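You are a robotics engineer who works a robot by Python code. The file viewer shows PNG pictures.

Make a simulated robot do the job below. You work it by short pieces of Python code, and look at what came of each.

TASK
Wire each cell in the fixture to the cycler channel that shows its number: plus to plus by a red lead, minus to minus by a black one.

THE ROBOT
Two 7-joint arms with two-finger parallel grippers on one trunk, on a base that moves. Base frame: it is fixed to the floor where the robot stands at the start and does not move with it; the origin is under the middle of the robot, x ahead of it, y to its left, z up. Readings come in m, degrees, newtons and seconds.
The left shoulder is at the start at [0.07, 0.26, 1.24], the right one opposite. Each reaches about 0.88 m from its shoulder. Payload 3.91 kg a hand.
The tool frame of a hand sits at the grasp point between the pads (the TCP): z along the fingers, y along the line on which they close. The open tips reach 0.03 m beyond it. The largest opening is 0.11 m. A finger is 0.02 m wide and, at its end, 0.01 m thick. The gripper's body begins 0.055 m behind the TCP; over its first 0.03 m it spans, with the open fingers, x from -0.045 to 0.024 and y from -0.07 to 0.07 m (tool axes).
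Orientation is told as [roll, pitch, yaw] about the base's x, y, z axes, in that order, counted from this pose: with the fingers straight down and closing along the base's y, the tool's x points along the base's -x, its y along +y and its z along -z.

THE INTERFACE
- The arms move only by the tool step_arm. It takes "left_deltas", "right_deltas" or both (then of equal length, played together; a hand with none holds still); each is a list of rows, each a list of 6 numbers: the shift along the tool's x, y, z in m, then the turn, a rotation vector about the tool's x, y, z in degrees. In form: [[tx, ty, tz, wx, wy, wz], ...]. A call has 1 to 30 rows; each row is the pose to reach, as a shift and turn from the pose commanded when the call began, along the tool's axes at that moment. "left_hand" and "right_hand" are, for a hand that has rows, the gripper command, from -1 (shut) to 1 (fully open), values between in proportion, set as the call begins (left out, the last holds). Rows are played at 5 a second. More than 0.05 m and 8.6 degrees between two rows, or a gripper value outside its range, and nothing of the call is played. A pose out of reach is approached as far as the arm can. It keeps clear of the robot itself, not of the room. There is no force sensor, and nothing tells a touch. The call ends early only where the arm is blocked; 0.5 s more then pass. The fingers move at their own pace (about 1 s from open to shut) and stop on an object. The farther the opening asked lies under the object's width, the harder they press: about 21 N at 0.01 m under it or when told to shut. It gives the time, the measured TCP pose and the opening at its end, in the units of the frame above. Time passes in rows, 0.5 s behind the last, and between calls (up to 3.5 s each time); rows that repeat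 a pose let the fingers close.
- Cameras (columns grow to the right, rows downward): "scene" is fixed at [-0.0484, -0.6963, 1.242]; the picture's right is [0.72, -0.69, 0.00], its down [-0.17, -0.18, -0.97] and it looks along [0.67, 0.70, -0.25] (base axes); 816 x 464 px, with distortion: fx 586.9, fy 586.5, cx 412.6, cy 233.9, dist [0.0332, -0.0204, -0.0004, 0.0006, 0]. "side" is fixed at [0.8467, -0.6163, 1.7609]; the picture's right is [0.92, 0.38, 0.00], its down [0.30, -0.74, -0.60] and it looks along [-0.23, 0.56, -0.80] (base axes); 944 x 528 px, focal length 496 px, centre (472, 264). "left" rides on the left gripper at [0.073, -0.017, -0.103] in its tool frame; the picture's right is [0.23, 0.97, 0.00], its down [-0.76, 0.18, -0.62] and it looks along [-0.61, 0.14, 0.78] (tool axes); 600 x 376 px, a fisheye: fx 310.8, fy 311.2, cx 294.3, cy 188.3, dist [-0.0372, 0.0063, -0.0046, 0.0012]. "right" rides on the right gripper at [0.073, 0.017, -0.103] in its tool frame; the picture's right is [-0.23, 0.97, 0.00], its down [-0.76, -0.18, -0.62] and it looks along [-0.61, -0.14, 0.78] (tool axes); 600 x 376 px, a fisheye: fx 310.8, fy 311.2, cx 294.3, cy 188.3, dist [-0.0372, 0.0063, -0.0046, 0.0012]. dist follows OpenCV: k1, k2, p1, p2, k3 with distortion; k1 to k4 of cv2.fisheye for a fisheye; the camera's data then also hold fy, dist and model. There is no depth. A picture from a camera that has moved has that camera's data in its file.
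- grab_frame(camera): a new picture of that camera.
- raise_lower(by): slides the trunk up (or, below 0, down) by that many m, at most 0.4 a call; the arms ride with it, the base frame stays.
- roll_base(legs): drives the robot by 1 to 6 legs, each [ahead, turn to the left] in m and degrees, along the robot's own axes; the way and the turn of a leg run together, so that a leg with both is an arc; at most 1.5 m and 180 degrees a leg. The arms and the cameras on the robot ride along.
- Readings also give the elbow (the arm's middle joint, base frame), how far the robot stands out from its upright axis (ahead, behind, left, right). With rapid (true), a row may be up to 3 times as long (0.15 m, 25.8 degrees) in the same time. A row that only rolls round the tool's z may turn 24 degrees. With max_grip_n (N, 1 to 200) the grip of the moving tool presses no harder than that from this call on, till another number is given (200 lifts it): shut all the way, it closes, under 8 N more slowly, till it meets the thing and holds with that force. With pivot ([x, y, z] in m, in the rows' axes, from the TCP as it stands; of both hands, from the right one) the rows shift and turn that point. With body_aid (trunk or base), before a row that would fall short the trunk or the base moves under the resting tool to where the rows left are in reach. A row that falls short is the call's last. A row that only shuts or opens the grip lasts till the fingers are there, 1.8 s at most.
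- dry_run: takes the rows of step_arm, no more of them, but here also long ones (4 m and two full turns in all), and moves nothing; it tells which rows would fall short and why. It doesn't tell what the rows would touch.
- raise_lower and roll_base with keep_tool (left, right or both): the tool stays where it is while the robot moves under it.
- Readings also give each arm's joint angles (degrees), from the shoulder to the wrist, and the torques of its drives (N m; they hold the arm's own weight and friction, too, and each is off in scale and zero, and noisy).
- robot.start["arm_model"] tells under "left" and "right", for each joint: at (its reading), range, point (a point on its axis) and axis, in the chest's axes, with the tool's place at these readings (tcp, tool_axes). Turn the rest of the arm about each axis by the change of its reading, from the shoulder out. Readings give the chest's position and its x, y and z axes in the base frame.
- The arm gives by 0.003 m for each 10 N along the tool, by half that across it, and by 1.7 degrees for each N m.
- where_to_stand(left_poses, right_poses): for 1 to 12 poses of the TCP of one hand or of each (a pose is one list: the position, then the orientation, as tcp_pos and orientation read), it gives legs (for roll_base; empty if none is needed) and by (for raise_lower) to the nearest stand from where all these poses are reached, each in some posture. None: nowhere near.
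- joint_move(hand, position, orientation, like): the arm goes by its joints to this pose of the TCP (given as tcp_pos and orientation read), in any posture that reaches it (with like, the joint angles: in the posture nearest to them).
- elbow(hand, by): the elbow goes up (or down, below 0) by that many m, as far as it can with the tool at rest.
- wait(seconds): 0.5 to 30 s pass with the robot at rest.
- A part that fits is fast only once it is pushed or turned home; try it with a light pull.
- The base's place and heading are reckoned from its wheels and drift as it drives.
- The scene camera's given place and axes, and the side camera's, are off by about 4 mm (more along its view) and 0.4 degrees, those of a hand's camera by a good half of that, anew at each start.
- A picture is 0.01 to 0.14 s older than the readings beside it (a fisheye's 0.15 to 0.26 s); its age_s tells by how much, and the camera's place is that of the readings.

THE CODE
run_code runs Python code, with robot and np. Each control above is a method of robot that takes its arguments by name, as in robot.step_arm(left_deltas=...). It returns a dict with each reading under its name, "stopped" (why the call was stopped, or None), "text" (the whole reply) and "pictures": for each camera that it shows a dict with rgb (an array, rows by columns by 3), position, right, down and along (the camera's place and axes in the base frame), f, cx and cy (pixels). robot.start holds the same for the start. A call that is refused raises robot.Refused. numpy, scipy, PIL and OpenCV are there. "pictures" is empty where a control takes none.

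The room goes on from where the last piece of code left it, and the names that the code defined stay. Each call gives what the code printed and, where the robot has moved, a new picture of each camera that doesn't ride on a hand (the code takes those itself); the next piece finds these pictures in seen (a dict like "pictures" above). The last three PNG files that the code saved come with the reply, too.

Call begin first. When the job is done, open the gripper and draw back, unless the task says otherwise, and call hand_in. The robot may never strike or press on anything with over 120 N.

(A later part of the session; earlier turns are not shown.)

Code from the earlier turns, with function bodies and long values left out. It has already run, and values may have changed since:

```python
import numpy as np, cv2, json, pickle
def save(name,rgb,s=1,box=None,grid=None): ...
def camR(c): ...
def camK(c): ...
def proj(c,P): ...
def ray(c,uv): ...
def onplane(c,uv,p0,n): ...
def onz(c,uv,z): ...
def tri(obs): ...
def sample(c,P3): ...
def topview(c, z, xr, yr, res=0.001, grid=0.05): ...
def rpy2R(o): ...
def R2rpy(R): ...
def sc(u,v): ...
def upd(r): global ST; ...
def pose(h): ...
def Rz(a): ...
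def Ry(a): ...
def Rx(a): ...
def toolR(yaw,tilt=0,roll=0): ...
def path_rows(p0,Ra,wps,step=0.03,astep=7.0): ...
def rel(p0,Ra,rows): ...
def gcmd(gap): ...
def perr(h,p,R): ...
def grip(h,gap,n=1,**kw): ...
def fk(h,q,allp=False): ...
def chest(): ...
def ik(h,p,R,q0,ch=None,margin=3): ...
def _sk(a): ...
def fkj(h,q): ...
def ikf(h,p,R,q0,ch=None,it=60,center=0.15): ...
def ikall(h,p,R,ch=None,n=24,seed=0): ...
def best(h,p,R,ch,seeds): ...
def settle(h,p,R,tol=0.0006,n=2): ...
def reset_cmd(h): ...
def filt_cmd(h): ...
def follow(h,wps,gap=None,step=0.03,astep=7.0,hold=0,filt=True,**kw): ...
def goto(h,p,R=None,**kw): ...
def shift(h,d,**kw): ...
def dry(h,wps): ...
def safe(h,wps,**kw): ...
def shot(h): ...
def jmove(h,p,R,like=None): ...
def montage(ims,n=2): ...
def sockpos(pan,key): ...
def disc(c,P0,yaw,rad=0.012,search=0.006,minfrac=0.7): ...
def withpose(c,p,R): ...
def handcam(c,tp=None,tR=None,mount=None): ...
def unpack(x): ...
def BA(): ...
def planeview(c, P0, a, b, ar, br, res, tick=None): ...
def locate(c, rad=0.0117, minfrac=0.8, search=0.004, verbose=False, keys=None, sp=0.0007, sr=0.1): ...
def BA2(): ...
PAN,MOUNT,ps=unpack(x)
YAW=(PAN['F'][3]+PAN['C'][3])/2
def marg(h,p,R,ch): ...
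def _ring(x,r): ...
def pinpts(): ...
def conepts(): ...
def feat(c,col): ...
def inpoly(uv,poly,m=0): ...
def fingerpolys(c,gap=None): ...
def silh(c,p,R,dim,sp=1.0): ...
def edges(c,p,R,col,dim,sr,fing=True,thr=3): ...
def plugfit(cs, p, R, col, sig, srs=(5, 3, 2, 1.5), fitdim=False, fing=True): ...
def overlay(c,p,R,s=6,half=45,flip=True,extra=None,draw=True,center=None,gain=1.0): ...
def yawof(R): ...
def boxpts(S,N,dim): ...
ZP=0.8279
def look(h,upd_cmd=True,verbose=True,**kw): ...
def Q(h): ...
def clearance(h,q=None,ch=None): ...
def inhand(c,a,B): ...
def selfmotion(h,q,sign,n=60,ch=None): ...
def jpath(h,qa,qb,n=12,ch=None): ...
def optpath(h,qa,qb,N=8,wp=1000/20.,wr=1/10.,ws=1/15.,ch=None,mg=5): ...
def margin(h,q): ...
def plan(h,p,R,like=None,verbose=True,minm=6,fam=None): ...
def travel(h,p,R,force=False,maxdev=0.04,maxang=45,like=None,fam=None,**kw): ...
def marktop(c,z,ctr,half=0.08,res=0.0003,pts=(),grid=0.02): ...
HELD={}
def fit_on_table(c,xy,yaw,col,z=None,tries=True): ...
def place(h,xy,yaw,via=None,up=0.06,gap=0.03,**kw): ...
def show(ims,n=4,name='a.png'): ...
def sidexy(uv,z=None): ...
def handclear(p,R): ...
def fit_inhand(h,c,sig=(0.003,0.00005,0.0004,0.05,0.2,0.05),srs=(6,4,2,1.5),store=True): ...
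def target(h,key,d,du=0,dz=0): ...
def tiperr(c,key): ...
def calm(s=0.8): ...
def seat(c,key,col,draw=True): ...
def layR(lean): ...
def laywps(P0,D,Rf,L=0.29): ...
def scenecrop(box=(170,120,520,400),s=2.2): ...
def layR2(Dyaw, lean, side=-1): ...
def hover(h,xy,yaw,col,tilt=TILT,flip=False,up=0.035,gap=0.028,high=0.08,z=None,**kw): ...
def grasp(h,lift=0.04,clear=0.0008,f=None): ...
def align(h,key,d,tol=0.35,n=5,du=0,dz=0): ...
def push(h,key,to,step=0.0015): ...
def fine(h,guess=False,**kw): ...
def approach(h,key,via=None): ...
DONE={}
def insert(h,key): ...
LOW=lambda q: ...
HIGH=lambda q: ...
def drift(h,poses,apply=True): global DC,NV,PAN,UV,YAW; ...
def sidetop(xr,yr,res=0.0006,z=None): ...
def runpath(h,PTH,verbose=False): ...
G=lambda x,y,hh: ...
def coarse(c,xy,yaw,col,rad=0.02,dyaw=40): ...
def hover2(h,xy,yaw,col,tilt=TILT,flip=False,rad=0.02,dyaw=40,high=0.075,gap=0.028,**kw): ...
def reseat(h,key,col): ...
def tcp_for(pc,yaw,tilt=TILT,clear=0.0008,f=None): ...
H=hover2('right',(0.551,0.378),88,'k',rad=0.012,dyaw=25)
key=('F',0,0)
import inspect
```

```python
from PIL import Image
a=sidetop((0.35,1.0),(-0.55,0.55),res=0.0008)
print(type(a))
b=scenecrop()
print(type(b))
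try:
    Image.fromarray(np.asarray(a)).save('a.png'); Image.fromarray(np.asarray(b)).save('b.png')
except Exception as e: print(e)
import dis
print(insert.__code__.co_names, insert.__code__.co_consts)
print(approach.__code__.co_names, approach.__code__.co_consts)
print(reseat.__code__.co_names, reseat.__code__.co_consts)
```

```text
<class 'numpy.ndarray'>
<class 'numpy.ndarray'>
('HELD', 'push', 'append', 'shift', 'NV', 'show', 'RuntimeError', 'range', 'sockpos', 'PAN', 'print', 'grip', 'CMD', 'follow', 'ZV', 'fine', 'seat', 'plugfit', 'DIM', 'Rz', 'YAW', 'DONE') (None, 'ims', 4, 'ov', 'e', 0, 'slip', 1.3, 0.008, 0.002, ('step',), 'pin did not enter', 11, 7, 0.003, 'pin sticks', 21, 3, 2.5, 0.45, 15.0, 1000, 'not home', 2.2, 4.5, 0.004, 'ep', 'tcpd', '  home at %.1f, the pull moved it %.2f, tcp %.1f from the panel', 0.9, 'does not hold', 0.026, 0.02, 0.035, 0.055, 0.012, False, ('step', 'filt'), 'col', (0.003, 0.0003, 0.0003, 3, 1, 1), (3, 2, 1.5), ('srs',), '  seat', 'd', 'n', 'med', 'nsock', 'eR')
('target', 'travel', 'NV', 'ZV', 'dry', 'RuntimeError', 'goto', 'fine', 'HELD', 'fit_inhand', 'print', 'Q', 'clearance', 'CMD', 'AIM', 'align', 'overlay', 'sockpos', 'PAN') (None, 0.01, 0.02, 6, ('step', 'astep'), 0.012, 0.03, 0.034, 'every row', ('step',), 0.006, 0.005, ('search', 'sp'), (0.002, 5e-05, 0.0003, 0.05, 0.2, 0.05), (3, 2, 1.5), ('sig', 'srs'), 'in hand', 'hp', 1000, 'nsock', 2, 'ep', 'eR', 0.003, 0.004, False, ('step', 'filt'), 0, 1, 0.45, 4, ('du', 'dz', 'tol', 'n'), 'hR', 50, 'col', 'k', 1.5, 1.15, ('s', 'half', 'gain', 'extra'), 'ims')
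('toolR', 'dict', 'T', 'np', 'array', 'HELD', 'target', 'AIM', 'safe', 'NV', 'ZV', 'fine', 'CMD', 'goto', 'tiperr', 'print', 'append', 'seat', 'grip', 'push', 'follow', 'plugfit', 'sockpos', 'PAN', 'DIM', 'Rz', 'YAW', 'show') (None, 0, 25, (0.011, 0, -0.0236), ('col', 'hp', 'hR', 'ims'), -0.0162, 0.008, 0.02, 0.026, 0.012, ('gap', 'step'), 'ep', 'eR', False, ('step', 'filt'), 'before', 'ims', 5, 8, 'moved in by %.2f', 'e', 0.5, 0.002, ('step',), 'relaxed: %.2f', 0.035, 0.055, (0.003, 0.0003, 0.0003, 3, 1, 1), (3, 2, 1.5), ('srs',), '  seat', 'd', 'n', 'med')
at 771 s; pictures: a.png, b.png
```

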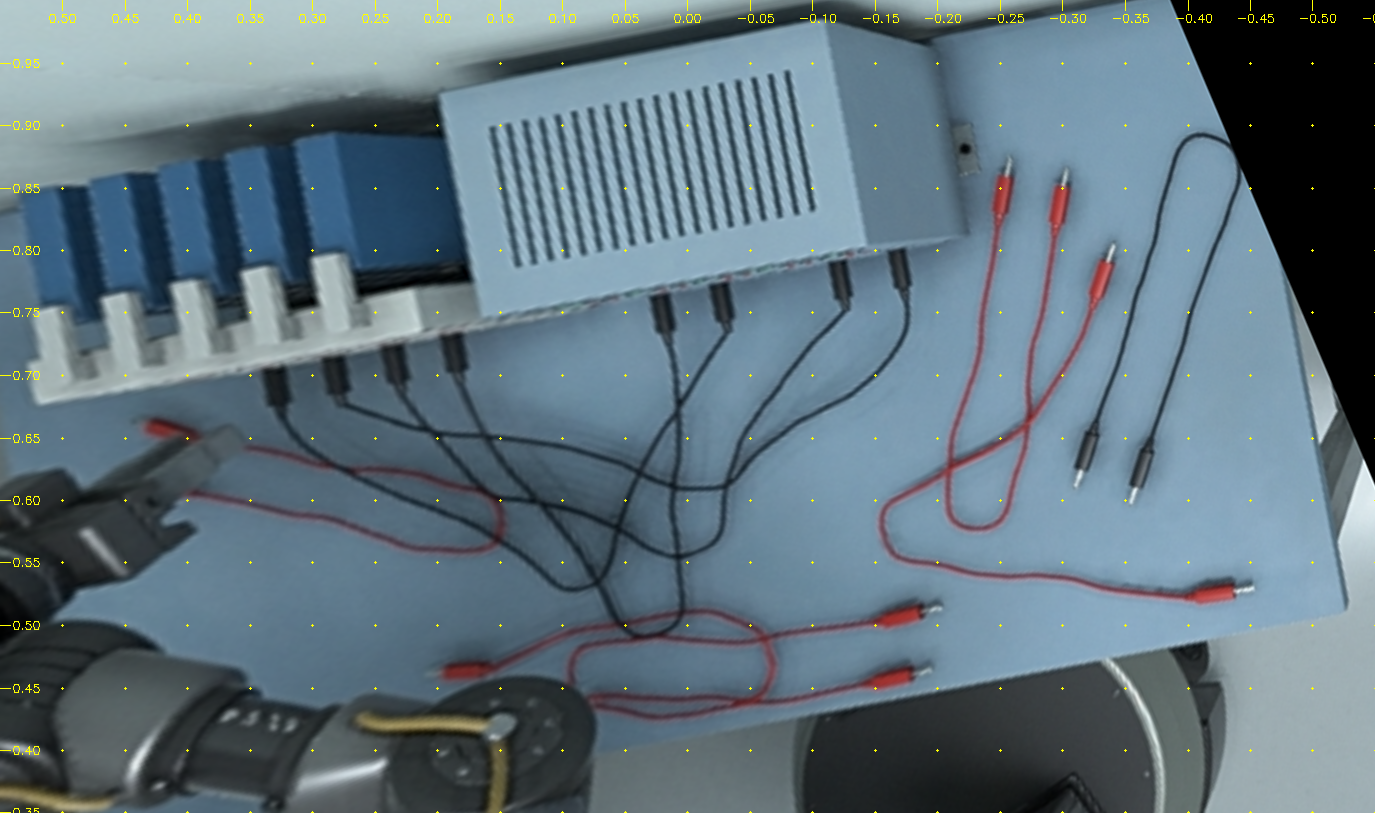

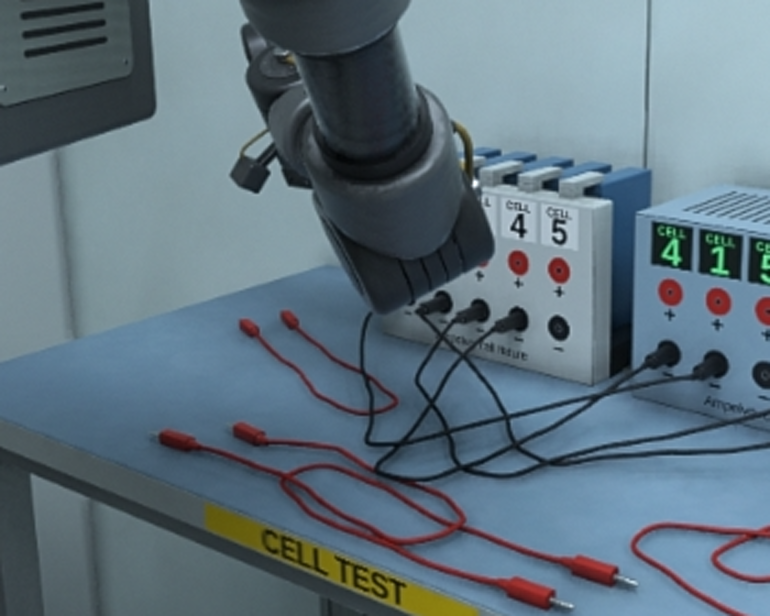

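```python
r=reseat('right',('F',0,0),'k')
print(r if not isinstance(r,dict) else r.keys())
print(pose('right'))
```

```text
before [16.58 -0.51  0.98]
0.0111
  cmd 21.9 is [17.45 -0.14  0.37] n 6 slip [0.08 0.14] t6 1.11 gap 0.0111
  cmd 24.9 is [17.29  0.08  0.43] n 6 slip [0.02 0.14] t6 1.9 gap 0.0111
moved in by 0.44
  cmd 17.8 is [17.31  0.08  0.45] n 6 slip [-0.06  0.13] t6 0.24 gap 0.0111
relaxed: 0.46
  seat [ 1.28 -0.01 -0.02 -2.59  0.32  1.07] 67 0.15
None
(array([0.6554, 0.2765, 0.9495]), array([[-0.8903, -0.1903,  0.4138],
       [-0.1698,  0.9817,  0.086 ],
       [-0.4226,  0.0063, -0.9063]]))
at 785 s; pictures: scene, side, a.png
```

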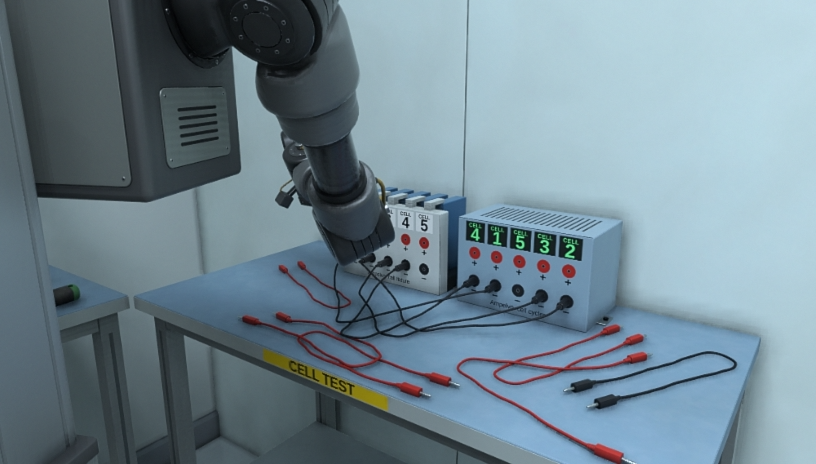

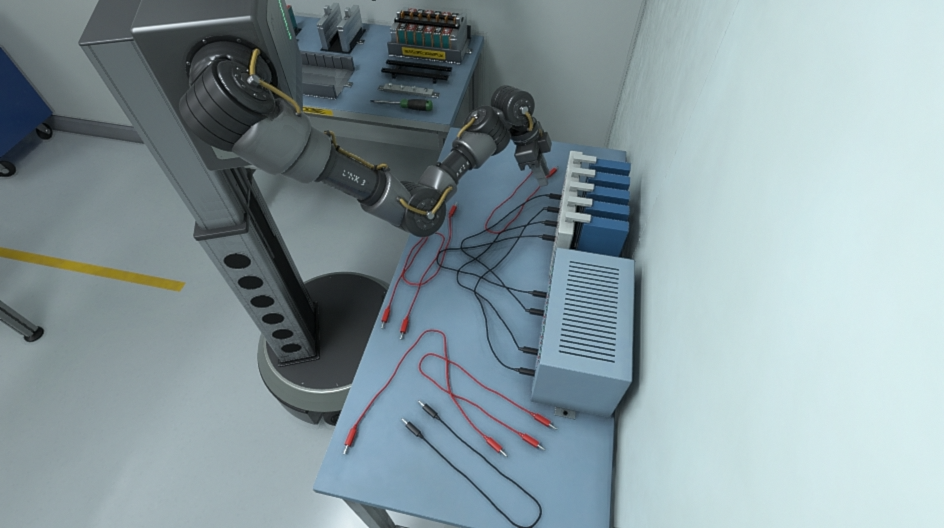

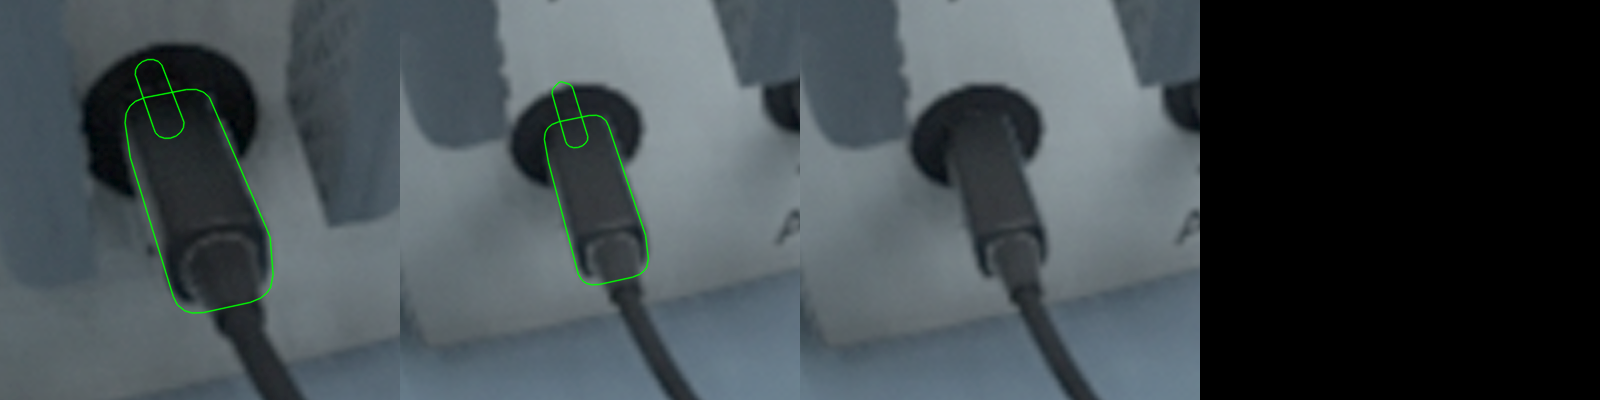

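```python
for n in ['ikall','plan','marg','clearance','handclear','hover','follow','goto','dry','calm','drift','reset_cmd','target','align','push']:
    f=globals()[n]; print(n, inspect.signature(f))
print(LOW,HIGH)
for xy,yaw in [((0.635,-0.322),165),((0.62,-0.367),165)]:
    p=tcp_for(np.array([xy[0],xy[1],ZP]),yaw,25)
    print(p)
    try:
        s=ikall('right',p,toolR(yaw,25))
        for x in s[:6]: print(x)
    except Exception as e: print('ERR',e)
print(Q('right'))
```

```text
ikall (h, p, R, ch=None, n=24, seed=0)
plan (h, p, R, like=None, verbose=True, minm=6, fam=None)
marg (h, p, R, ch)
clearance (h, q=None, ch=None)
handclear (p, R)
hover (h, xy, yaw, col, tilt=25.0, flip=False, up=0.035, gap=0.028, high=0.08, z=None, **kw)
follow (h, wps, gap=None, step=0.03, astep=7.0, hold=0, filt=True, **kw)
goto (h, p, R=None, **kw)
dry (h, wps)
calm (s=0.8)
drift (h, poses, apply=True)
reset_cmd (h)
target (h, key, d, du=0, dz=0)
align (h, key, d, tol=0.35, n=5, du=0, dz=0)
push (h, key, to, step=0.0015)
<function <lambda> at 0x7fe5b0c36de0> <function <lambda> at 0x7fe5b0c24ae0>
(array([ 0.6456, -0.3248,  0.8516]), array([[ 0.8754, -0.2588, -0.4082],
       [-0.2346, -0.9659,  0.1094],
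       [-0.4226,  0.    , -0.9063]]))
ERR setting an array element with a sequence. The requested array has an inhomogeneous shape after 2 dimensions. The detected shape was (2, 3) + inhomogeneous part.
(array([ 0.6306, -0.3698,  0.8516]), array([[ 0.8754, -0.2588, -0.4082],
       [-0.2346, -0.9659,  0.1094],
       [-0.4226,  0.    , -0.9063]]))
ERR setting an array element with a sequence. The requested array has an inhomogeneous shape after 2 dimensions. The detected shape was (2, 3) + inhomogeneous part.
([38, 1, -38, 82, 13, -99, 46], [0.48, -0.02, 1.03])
at 785 s; pictures: none, as the robot has not moved
```

```python
def lst(h,p,R,n=5):
    s=ikall(h,np.array(p),R)
    for x in s[:n]:
        print('   ',[np.round(y,2) if hasattr(y,'__len__') else round(float(y),2) for y in x] if isinstance(x,(tuple,list)) else x)
for xy,yaw in [((0.635,-0.322),165),((0.62,-0.367),165)]:
    p,R=tcp_for(np.array([xy[0],xy[1],ZP]),yaw,25)
    print(xy); lst('right',p,R)
print('mid'); lst('right',(0.64,-0.2,1.03),toolR(90,25))
print('C2'); lst('right',(0.68,-0.115,0.95),toolR(15,28))
print(sockpos(PAN,('C',2,0)),sockpos(PAN,('F',4,0)))
```

```text
(0.635, -0.322)
    [array([  61.83,   74.38, -103.77,   72.92,  -65.27,   23.1 ,  -42.69]), 18.73, array([ 0.57, -0.4 ,  1.25])]
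    [array([ 79.74,  34.61, 133.66,  73.27,  64.15,  23.73,  31.28]), 13.34, array([ 0.65, -0.19,  1.24])]
(0.62, -0.367)
    [array([ 52.79,  78.15, -95.57,  71.15, -66.28,  22.99, -48.84]), 17.72, array([ 0.56, -0.42,  1.25])]
    [array([ 78.37,  39.87, 134.24,  72.05,  63.37,  24.65,  26.72]), 12.76, array([ 0.64, -0.23,  1.24])]
mid
    [array([ 39.24,  97.79, -56.82, 120.08, -50.43,   9.51,  60.18]), 23.92, array([ 0.49, -0.48,  1.35])]
    [array([124.94,  31.7 , 128.75, 120.06,  51.06,   9.44,  75.89]), 18.25, array([ 0.62, -0.2 ,  1.48])]
    [array([-40.94,  79.41,  40.85, 118.97, -72.37,   6.35,  57.37]), 11.63, array([ 0.48, -0.49,  1.26])]
C2
    [array([  77.84,   71.28, -105.55,  124.41,  -56.69,  -44.14,  153.9 ]), 18.1, array([ 0.6 , -0.37,  1.28])]
    [array([   9.29,   -5.56,   37.8 ,  125.21,   -5.59, -102.56,  -13.93]), 12.44, array([ 0.34, -0.11,  0.95])]
    [array([   2.31,    8.03,   18.51,  125.06,   25.14, -102.88,  -20.18]), 12.12, array([ 0.35, -0.2 ,  0.95])]
    [array([-65.95, 127.87,  13.91, 125.07, -23.89, -41.84, 160.08]), 0.05, array([ 0.63, -0.28,  1.39])]
[ 0.7867 -0.0964  0.8716] [0.748  0.1081 0.8717]
at 785 s; pictures: none, as the robot has not moved
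```

```python
safe('right',[((0.64,0.2,0.99),toolR(15,28)),((0.67,0.03,0.99),toolR(25,30))],gap=0.06)
travel('right',np.array((0.66,-0.2,1.02)),toolR(70,25),force=True,fam=HIGH,maxdev=0.06)
print(Q('right'))
safe('right',[((0.65,-0.3,0.99),toolR(120,25)),((0.645,-0.32,0.96),toolR(165,25))])
print(Q('right'))
H=hover2('right',(0.635,-0.322),165,'k')
show(H['ims'],name='b.png')
```

```text
Traceback (most recent call last):
  File "code100", line 1, in <module>
    safe('right',[((0.64,0.2,0.99),toolR(15,28)),((0.67,0.03,0.99),toolR(25,30))],gap=0.06)
    ~~~~^^^^^^^^^^^^^^^^^^^^^^^^^^^^^^^^^^^^^^^^^^^^^^^^^^^^^^^^^^^^^^^^^^^^^^^^^^^^^^^^^^^
RuntimeError: right hand would fall short: row 2 (row 2: the arm would meet the robot's body; short by 0.027 m and 2.0 degrees; another posture of the arm reaches the last pose; with body_aid the robot looks for a place from which the rows are in reach)
at 785 s; pictures: scene, side
```

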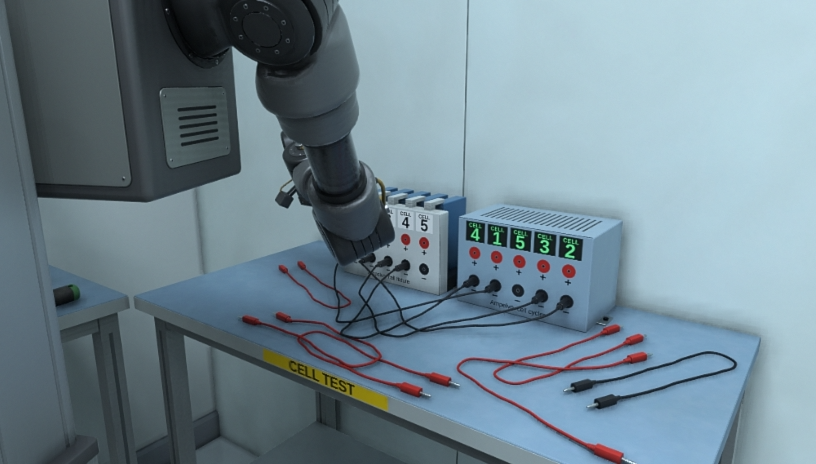

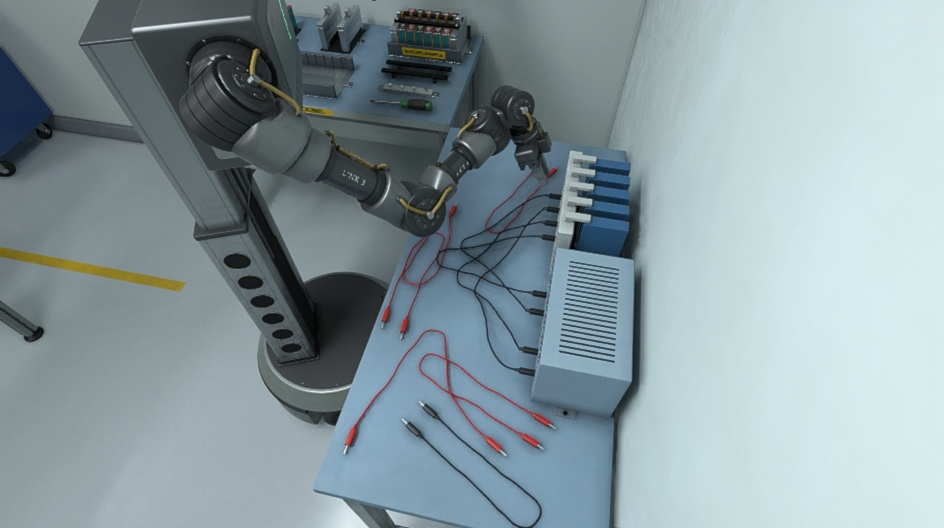

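```python
safe('right',[((0.67,0.03,0.97),toolR(25,30))],gap=0.06)
travel('right',np.array((0.66,-0.2,1.02)),toolR(70,25),force=True,fam=HIGH,maxdev=0.06)
print(Q('right'))
safe('right',[((0.65,-0.3,0.99),toolR(120,25)),((0.645,-0.32,0.96),toolR(165,25))])
print(Q('right'))
H=hover2('right',(0.635,-0.322),165,'k')
show(H['ims'],name='b.png')
```

```text
plan right [ 71.  96. -86. 121. -51.  -1.  78.] dev 0.051 ang 31 clear 0.083 margin 23 zmin 0.975 n 3
([60, 97, -77, 122, -50, -1, 78], [0.49, -0.49, 1.33])
([71, 83, -92, 86, -84, 19, -40], [0.55, -0.44, 1.29])
coarse 59 [ 0.638 -0.317] 165
locate right 0 [0. 0. 0. 0. 0. 0.] None
plug [ 0.6373 -0.3183] 162.7 {'n': 119, 'med': 0.1, 'd': array([ 0.37,  1.45,  0.  , -0.  , -0.01, -2.3 ]), 'frac': 0.86} ([62, 77, -95, 77, -73, 20, -42], [0.57, -0.41, 1.26]) 0.101
Traceback (most recent call last):
  File "code101", line 7, in <module>
    show(H['ims'],name='b.png')
         ~^^^^^^^
KeyError: 'ims'
at 802 s; pictures: scene, side
```

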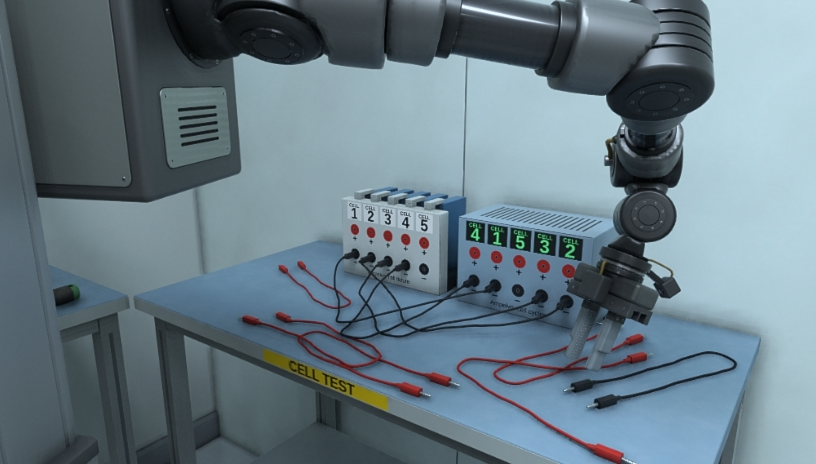

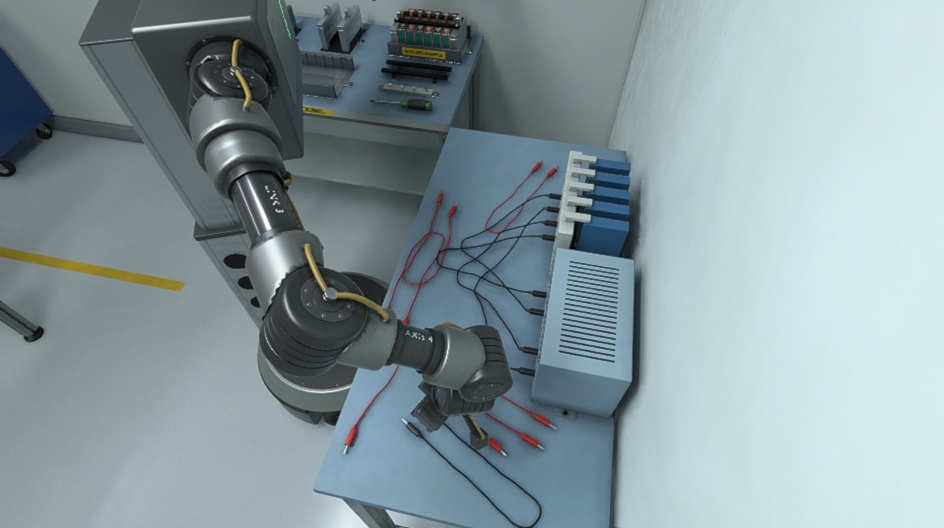

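```python
print(H.keys())
grasp('right',lift=0.05)
show(H['ims'],name='b.png')
```

```text
dict_keys(['a', 'yaw', 'col', 'tilt', 'flip', 'ok', 'im', 'c'])
grasp: table [ 0.0357  0.     26.1048] n 0 fit [ 0.649  -0.0343 25.345 ] {'n': 33, 'med': 0.2, 'd': array([-0.88, -0.03,  0.43, -0.  ,  0.06,  0.02])} gap 0.0111 0.0111
at 807 s; pictures: scene, side, b.png
```

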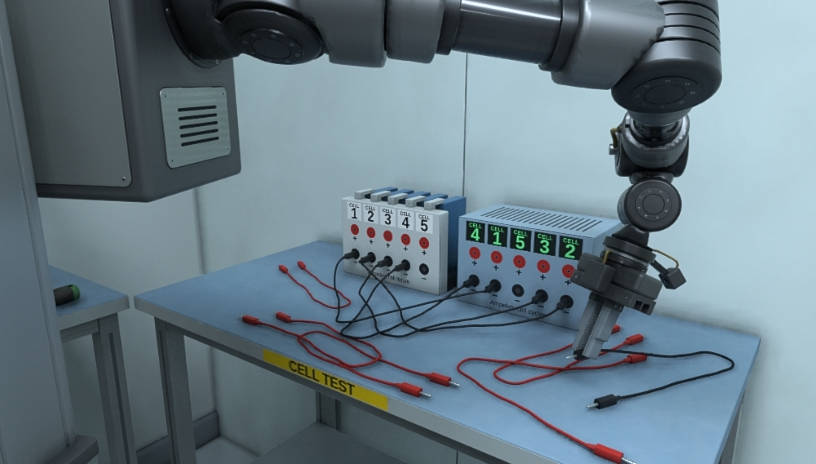

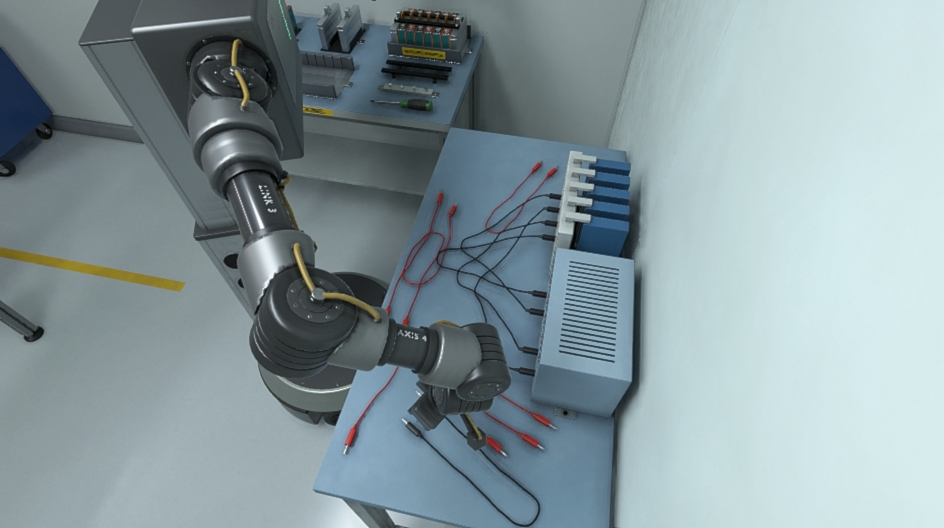

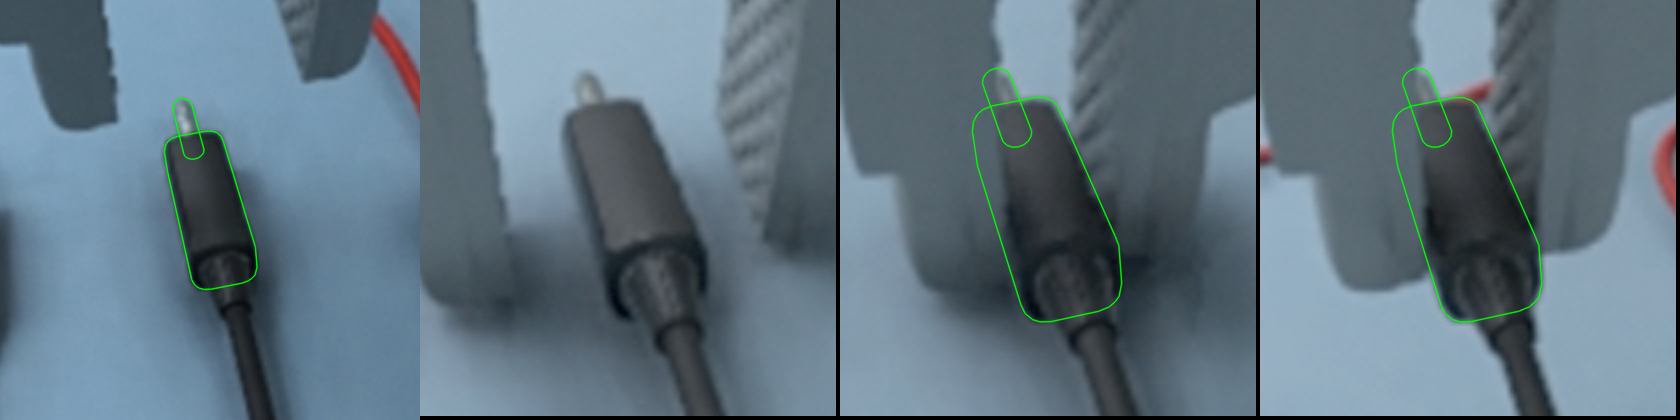

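```python
safe('right',[((0.66,-0.32,0.98),toolR(150,25)),((0.665,-0.28,1.04),toolR(115,25)),((0.665,-0.2,1.04),toolR(70,25)),((0.67,-0.13,1.0),toolR(40,27))])
print(Q('right'))
```

```text
([76, 84, -94, 128, -52, -28, 119], [0.55, -0.44, 1.3])
at 812 s; pictures: scene, side
```

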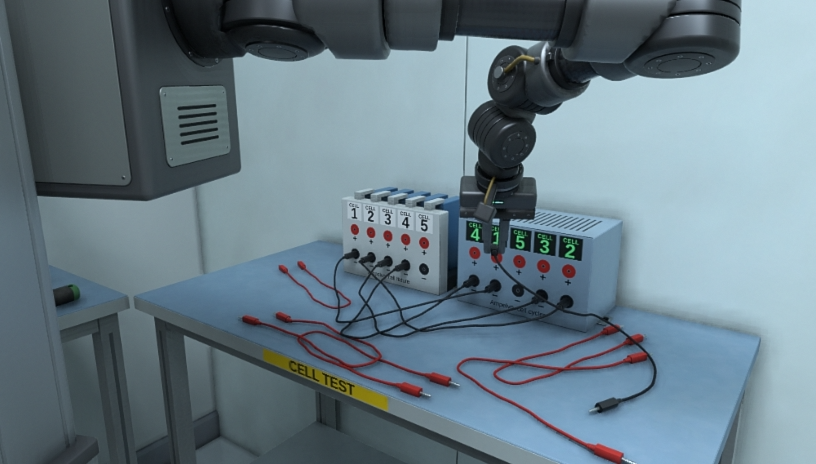

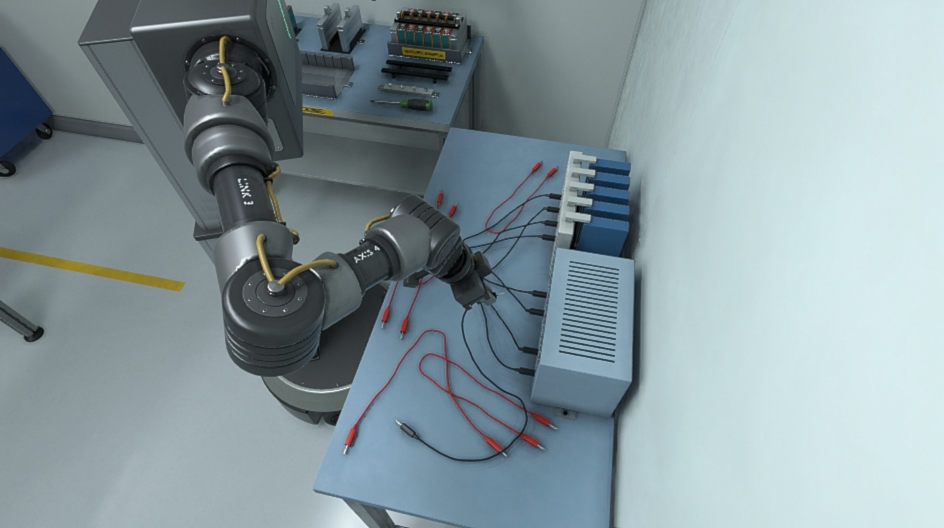

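```python
p,R=target('right',('C',2,0),0.0)
print(p); lst('right',p,R)
p,R=target('right',('C',2,0),0.03)
print(p); lst('right',p,R)
p,R=target('right',('C',2,0),-0.016)
print(p); lst('right',p,R)
```

```text
[ 0.7453 -0.1042  0.8949]
    [array([ 68.64,  64.69, -99.25, 103.59, -48.98, -36.48, 144.04]), 27.96, array([ 0.61, -0.34,  1.25])]
    [array([ 44.7 ,  63.79, -64.36, 102.45, -59.76, -41.26, 136.92]), 24.24, array([ 0.58, -0.36,  1.19])]
    [array([ 12.16,   1.98,  34.83, 105.5 , -18.95, -92.1 ,   7.68]), 22.9, array([ 0.38, -0.14,  0.96])]
    [array([ 10.1 ,   7.43,  18.26, 105.01,  29.82, -92.34, -23.45]), 22.66, array([ 0.39, -0.17,  0.96])]
    [array([  80.19,  -11.21,  115.61,  103.25,   52.58,  -37.95, -150.46]), 11.79, array([0.55, 0.08, 1.24])]
[ 0.7158 -0.1097  0.8949]
    [array([ 67.4 ,  66.22, -99.57, 109.56, -49.98, -40.3 , 147.51]), 24.49, array([ 0.6 , -0.35,  1.25])]
    [array([  7.62,   0.53,  31.61, 111.36,  -6.25, -93.3 ,  -1.48]), 21.7, array([ 0.35, -0.15,  0.95])]
    [array([ 39.38,  64.75, -59.87, 108.49, -62.53, -44.66, 140.77]), 21.47, array([ 0.57, -0.37,  1.19])]
    [array([  5.61,   5.75,  20.02, 111.03,  22.55, -93.57, -17.38]), 21.43, array([ 0.36, -0.17,  0.95])]
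    [array([  78.86,  -12.99,  115.01,  109.1 ,   55.83,  -42.2 , -154.19]), 10.01, array([0.54, 0.08, 1.23])]
[ 0.761  -0.1012  0.8949]
    [array([ 69.25,  63.72, -99.14, 100.24, -48.5 , -34.46, 142.24]), 29.76, array([ 0.61, -0.33,  1.25])]
    [array([ 46.65,  62.95, -65.5 ,  99.03, -58.82, -39.63, 134.68]), 25.18, array([ 0.59, -0.35,  1.19])]
    [array([ 12.39,   5.29,  26.15, 102.67,   6.05, -91.1 ,  -8.25]), 23.9, array([ 0.39, -0.15,  0.96])]
    [array([ 14.36,   3.44,  35.69, 102.04, -25.37, -91.28,  13.16]), 23.72, array([ 0.4 , -0.14,  0.96])]
    [array([ 13.08,   8.56,  16.03, 101.08,  39.57, -91.58, -31.38]), 23.42, array([ 0.41, -0.16,  0.96])]
at 812 s; pictures: none, as the robot has not moved
```

```python
safe('right',[((0.685,-0.117,0.955),toolR(YAW+6,26))])
print(Q('right'),clearance('right'))
approach('right',('C',2,0))
show(HELD['right']['ims'],name='b.png')
```

```text
([78, 72, -103, 124, -59, -40, 152], [0.59, -0.38, 1.28]) 0.171
in hand [ 1.307  -0.0538 25.2778] {'n': 37, 'med': 0.44, 'd': array([-0.62, -0.02, -0.22, -0.  ,  0.13,  0.01])} ([71, 66, -103, 106, -48, -37, 146], [0.61, -0.34, 1.25]) 0.095
  align [-3.02  1.1   0.39] [-0.09  0.   -0.15] 4 0.03
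  align [-3.15 -0.37  1.17] [-0.1   0.   -0.17] 4 0.03
  align [-3.01  0.73  0.19] [-0.1   0.   -0.16] 4 0.03
  align [-3.3   0.38  0.98] [ 0.17 -0.01  0.11] 4 0.03
at 823 s; pictures: scene, side, b.png
```

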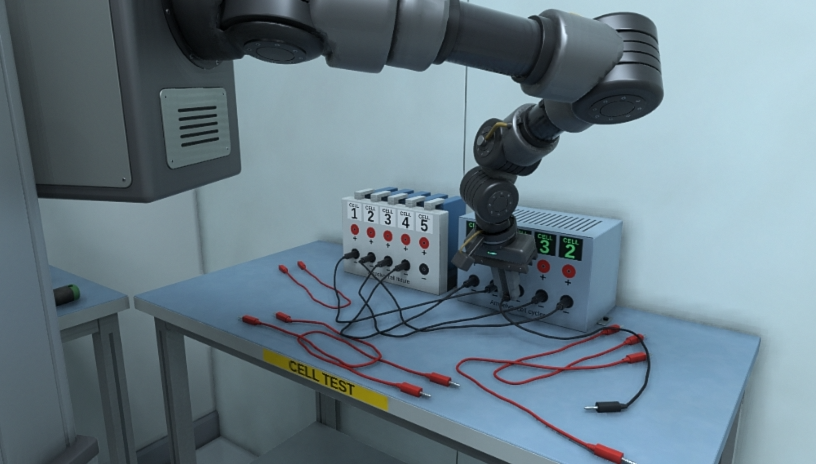

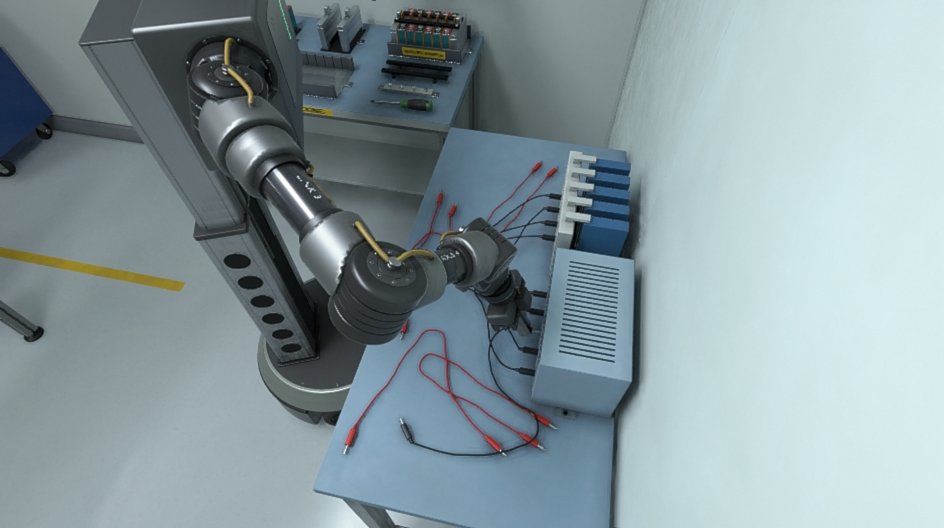

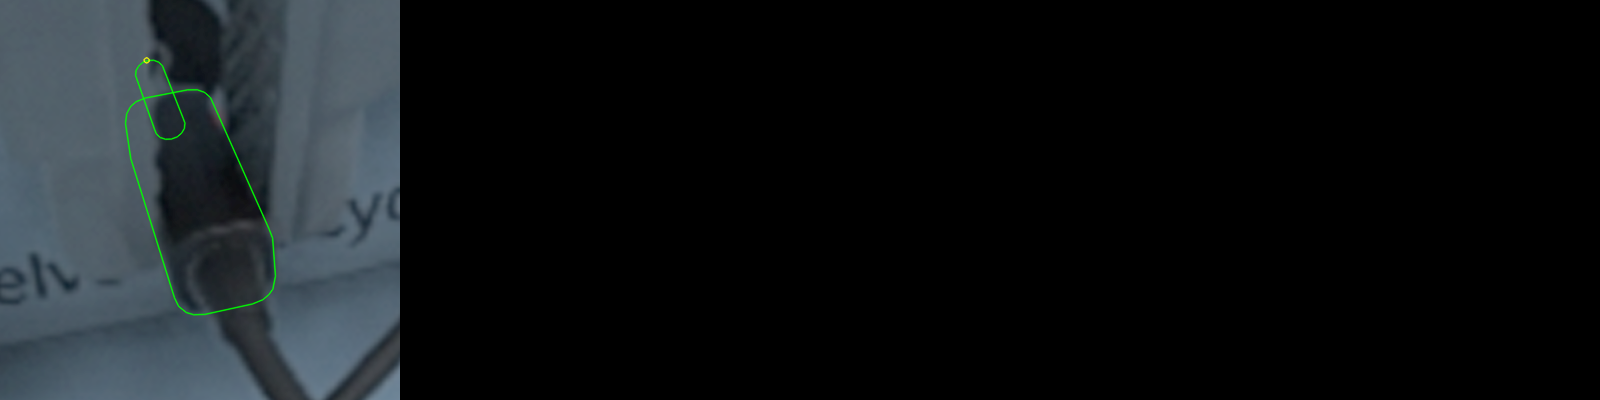

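```python
insert('right',('C',2,0))
print(pose('right')[0])
```

```text
cmd 4.0 is [4.12 0.03 1.26] n 4 slip [-0.17  0.08] t6 -0.56 gap 0.0111
  cmd 11.0 is [9.47 0.12 1.19] n 5 slip [ 0.11 -0.15] t6 -0.42 gap 0.0111
  cmd 21.0 is [15.32  0.23  1.33] n 5 slip [0.46 0.11] t6 -1.52 gap 0.0111
  cmd 23.5 is [15.37  0.28  1.3 ] n 5 slip [0.46 0.05] t6 -1.75 gap 0.0111
  cmd 13.2 is [15.34  0.28  1.14] n 5 slip [0.47 0.08] t6 0.18 gap 0.0111
  cmd 19.9 is [15.38  0.29  1.24] n 5 slip [0.44 0.07] t6 -1.15 gap 0.0111
  home at 15.4, the pull moved it 0.03, tcp 26.2 from the panel
  seat [ 1.08 -0.02 -0.04 -3.95  0.46  0.22] 68 0.15
[ 0.727  -0.1089  0.9504]
at 839 s; pictures: scene, side, a.png
```

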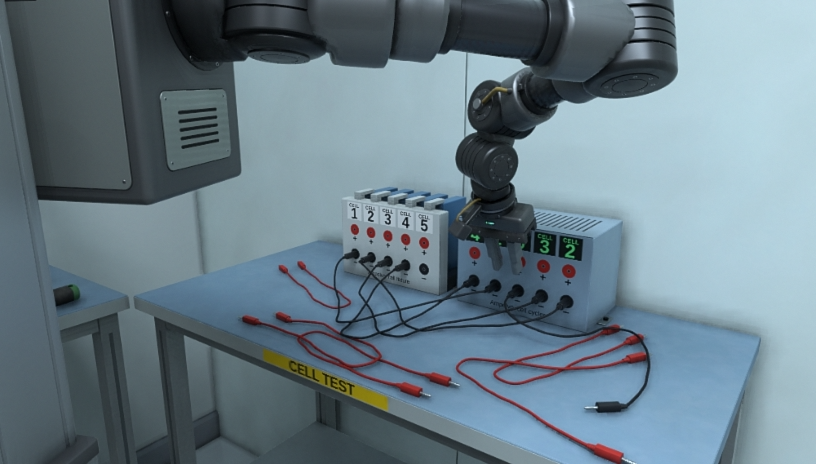

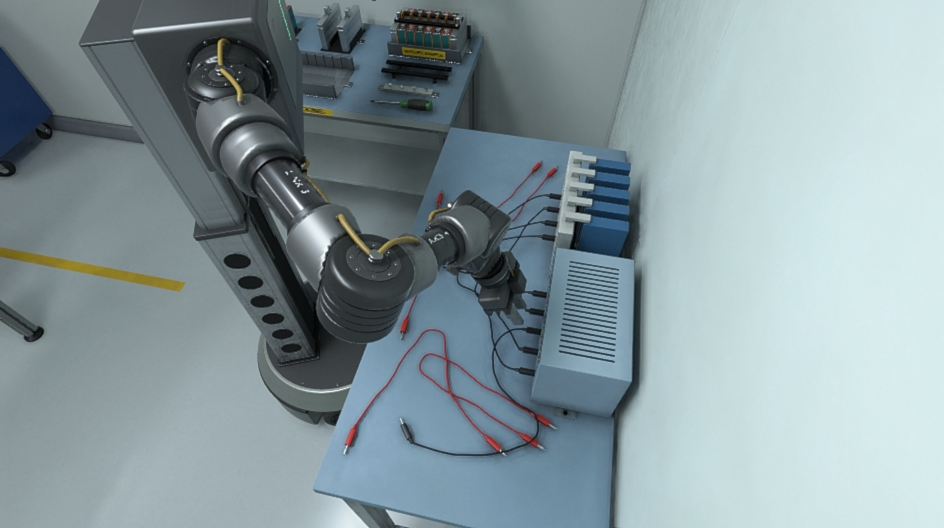

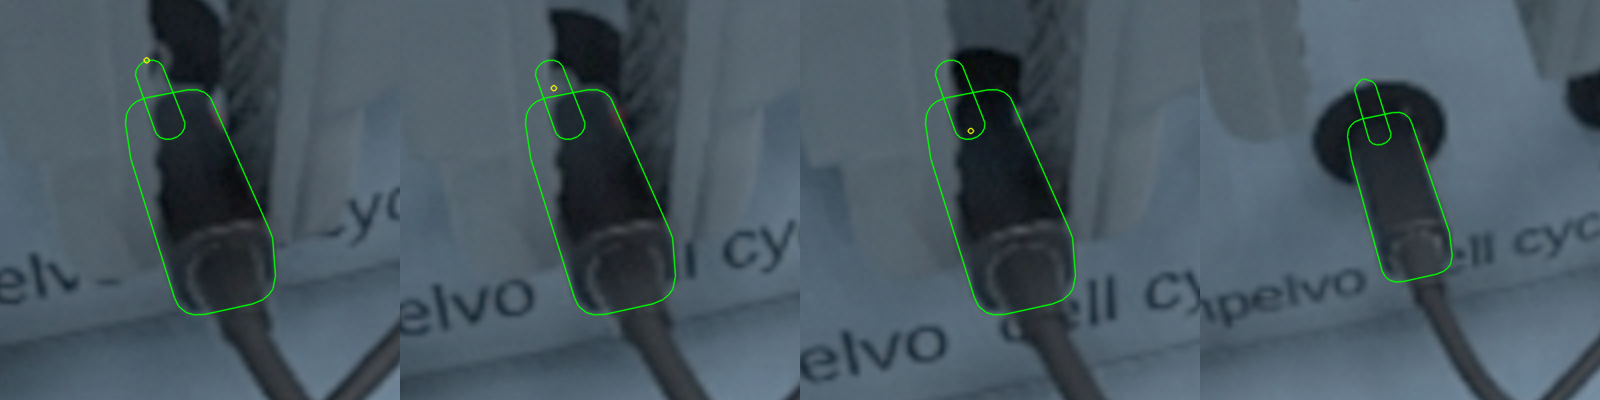

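```python
Image.fromarray(sidetop((0.45,0.95),(-0.52,0.0),res=0.0005)).save('a.png')
```

```text
at 839 s; pictures: a.png
```

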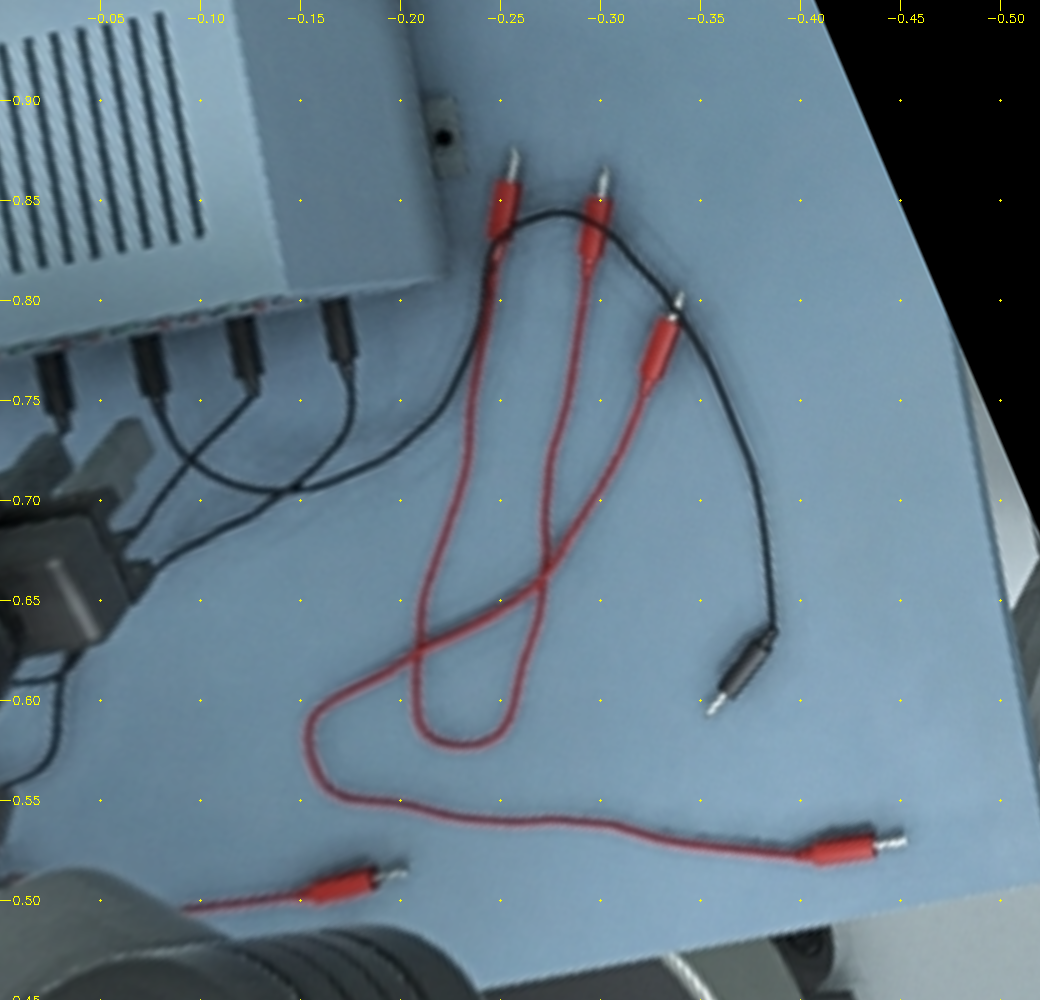

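```python
safe('right',[((0.68,-0.125,0.99),toolR(35,27)),((0.66,-0.22,1.01),toolR(80,25)),((0.635,-0.35,0.97),toolR(140,25))])
H=hover2('right',(0.615,-0.368),142,'k')
grasp('right',lift=0.05)
show(H['ims'],name='b.png')
```

```text
coarse 65 [ 0.618 -0.369] 142
locate right 3 [ 0.02  0.01 -1.99 -0.27  0.02 -0.01] 0.039423744745210675
plug [ 0.6183 -0.3717] 142.0 {'n': 122, 'med': 0.1, 'd': array([-1.91,  1.95, -0.01, -0.02,  0.02,  0.01]), 'frac': 0.87} ([58, 88, -100, 80, -59, 28, -25], [0.52, -0.46, 1.28]) 0.182
grasp: table [-0.4326  0.     27.7836] n 3 fit [-0.9163 -0.0184 27.9056] {'n': 33, 'med': 0.18, 'd': array([ 0.49, -0.02,  0.09, -0.  ,  0.05,  0.02])} gap 0.0112 0.0112
at 852 s; pictures: scene, side, b.png
```

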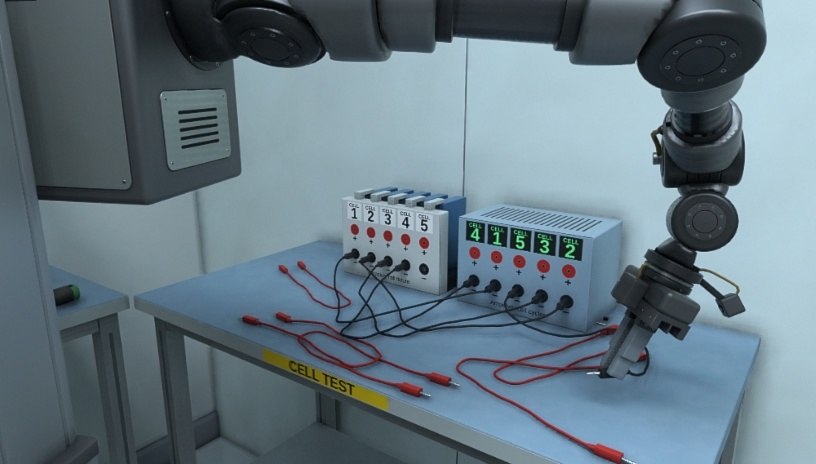

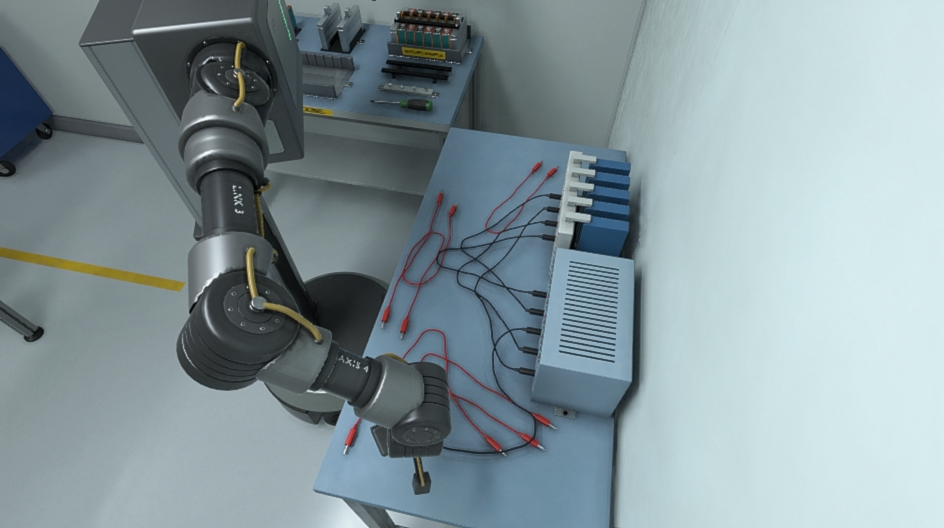

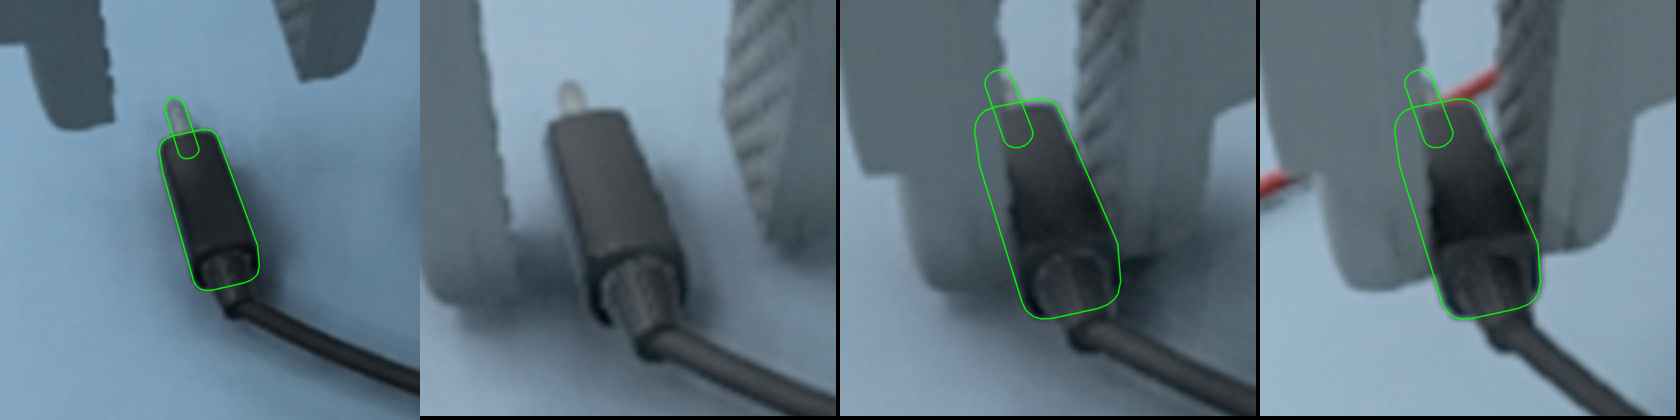

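```python
wps=[((0.61,-0.37,0.98),toolR(135,22)),((0.59,-0.28,1.04),toolR(115,18)),((0.58,-0.14,1.06),toolR(100,15)),((0.58,0.03,1.05),toolR(85,15)),((0.60,0.2,1.0),toolR(70,20))]
print(dry('right',wps))
safe('right',wps)
print(Q('right'))
```

```text
every row is in reach
([87, 29, -98, 106, -66, -18, 128], [0.65, -0.1, 1.29])
at 858 s; pictures: scene, side
```

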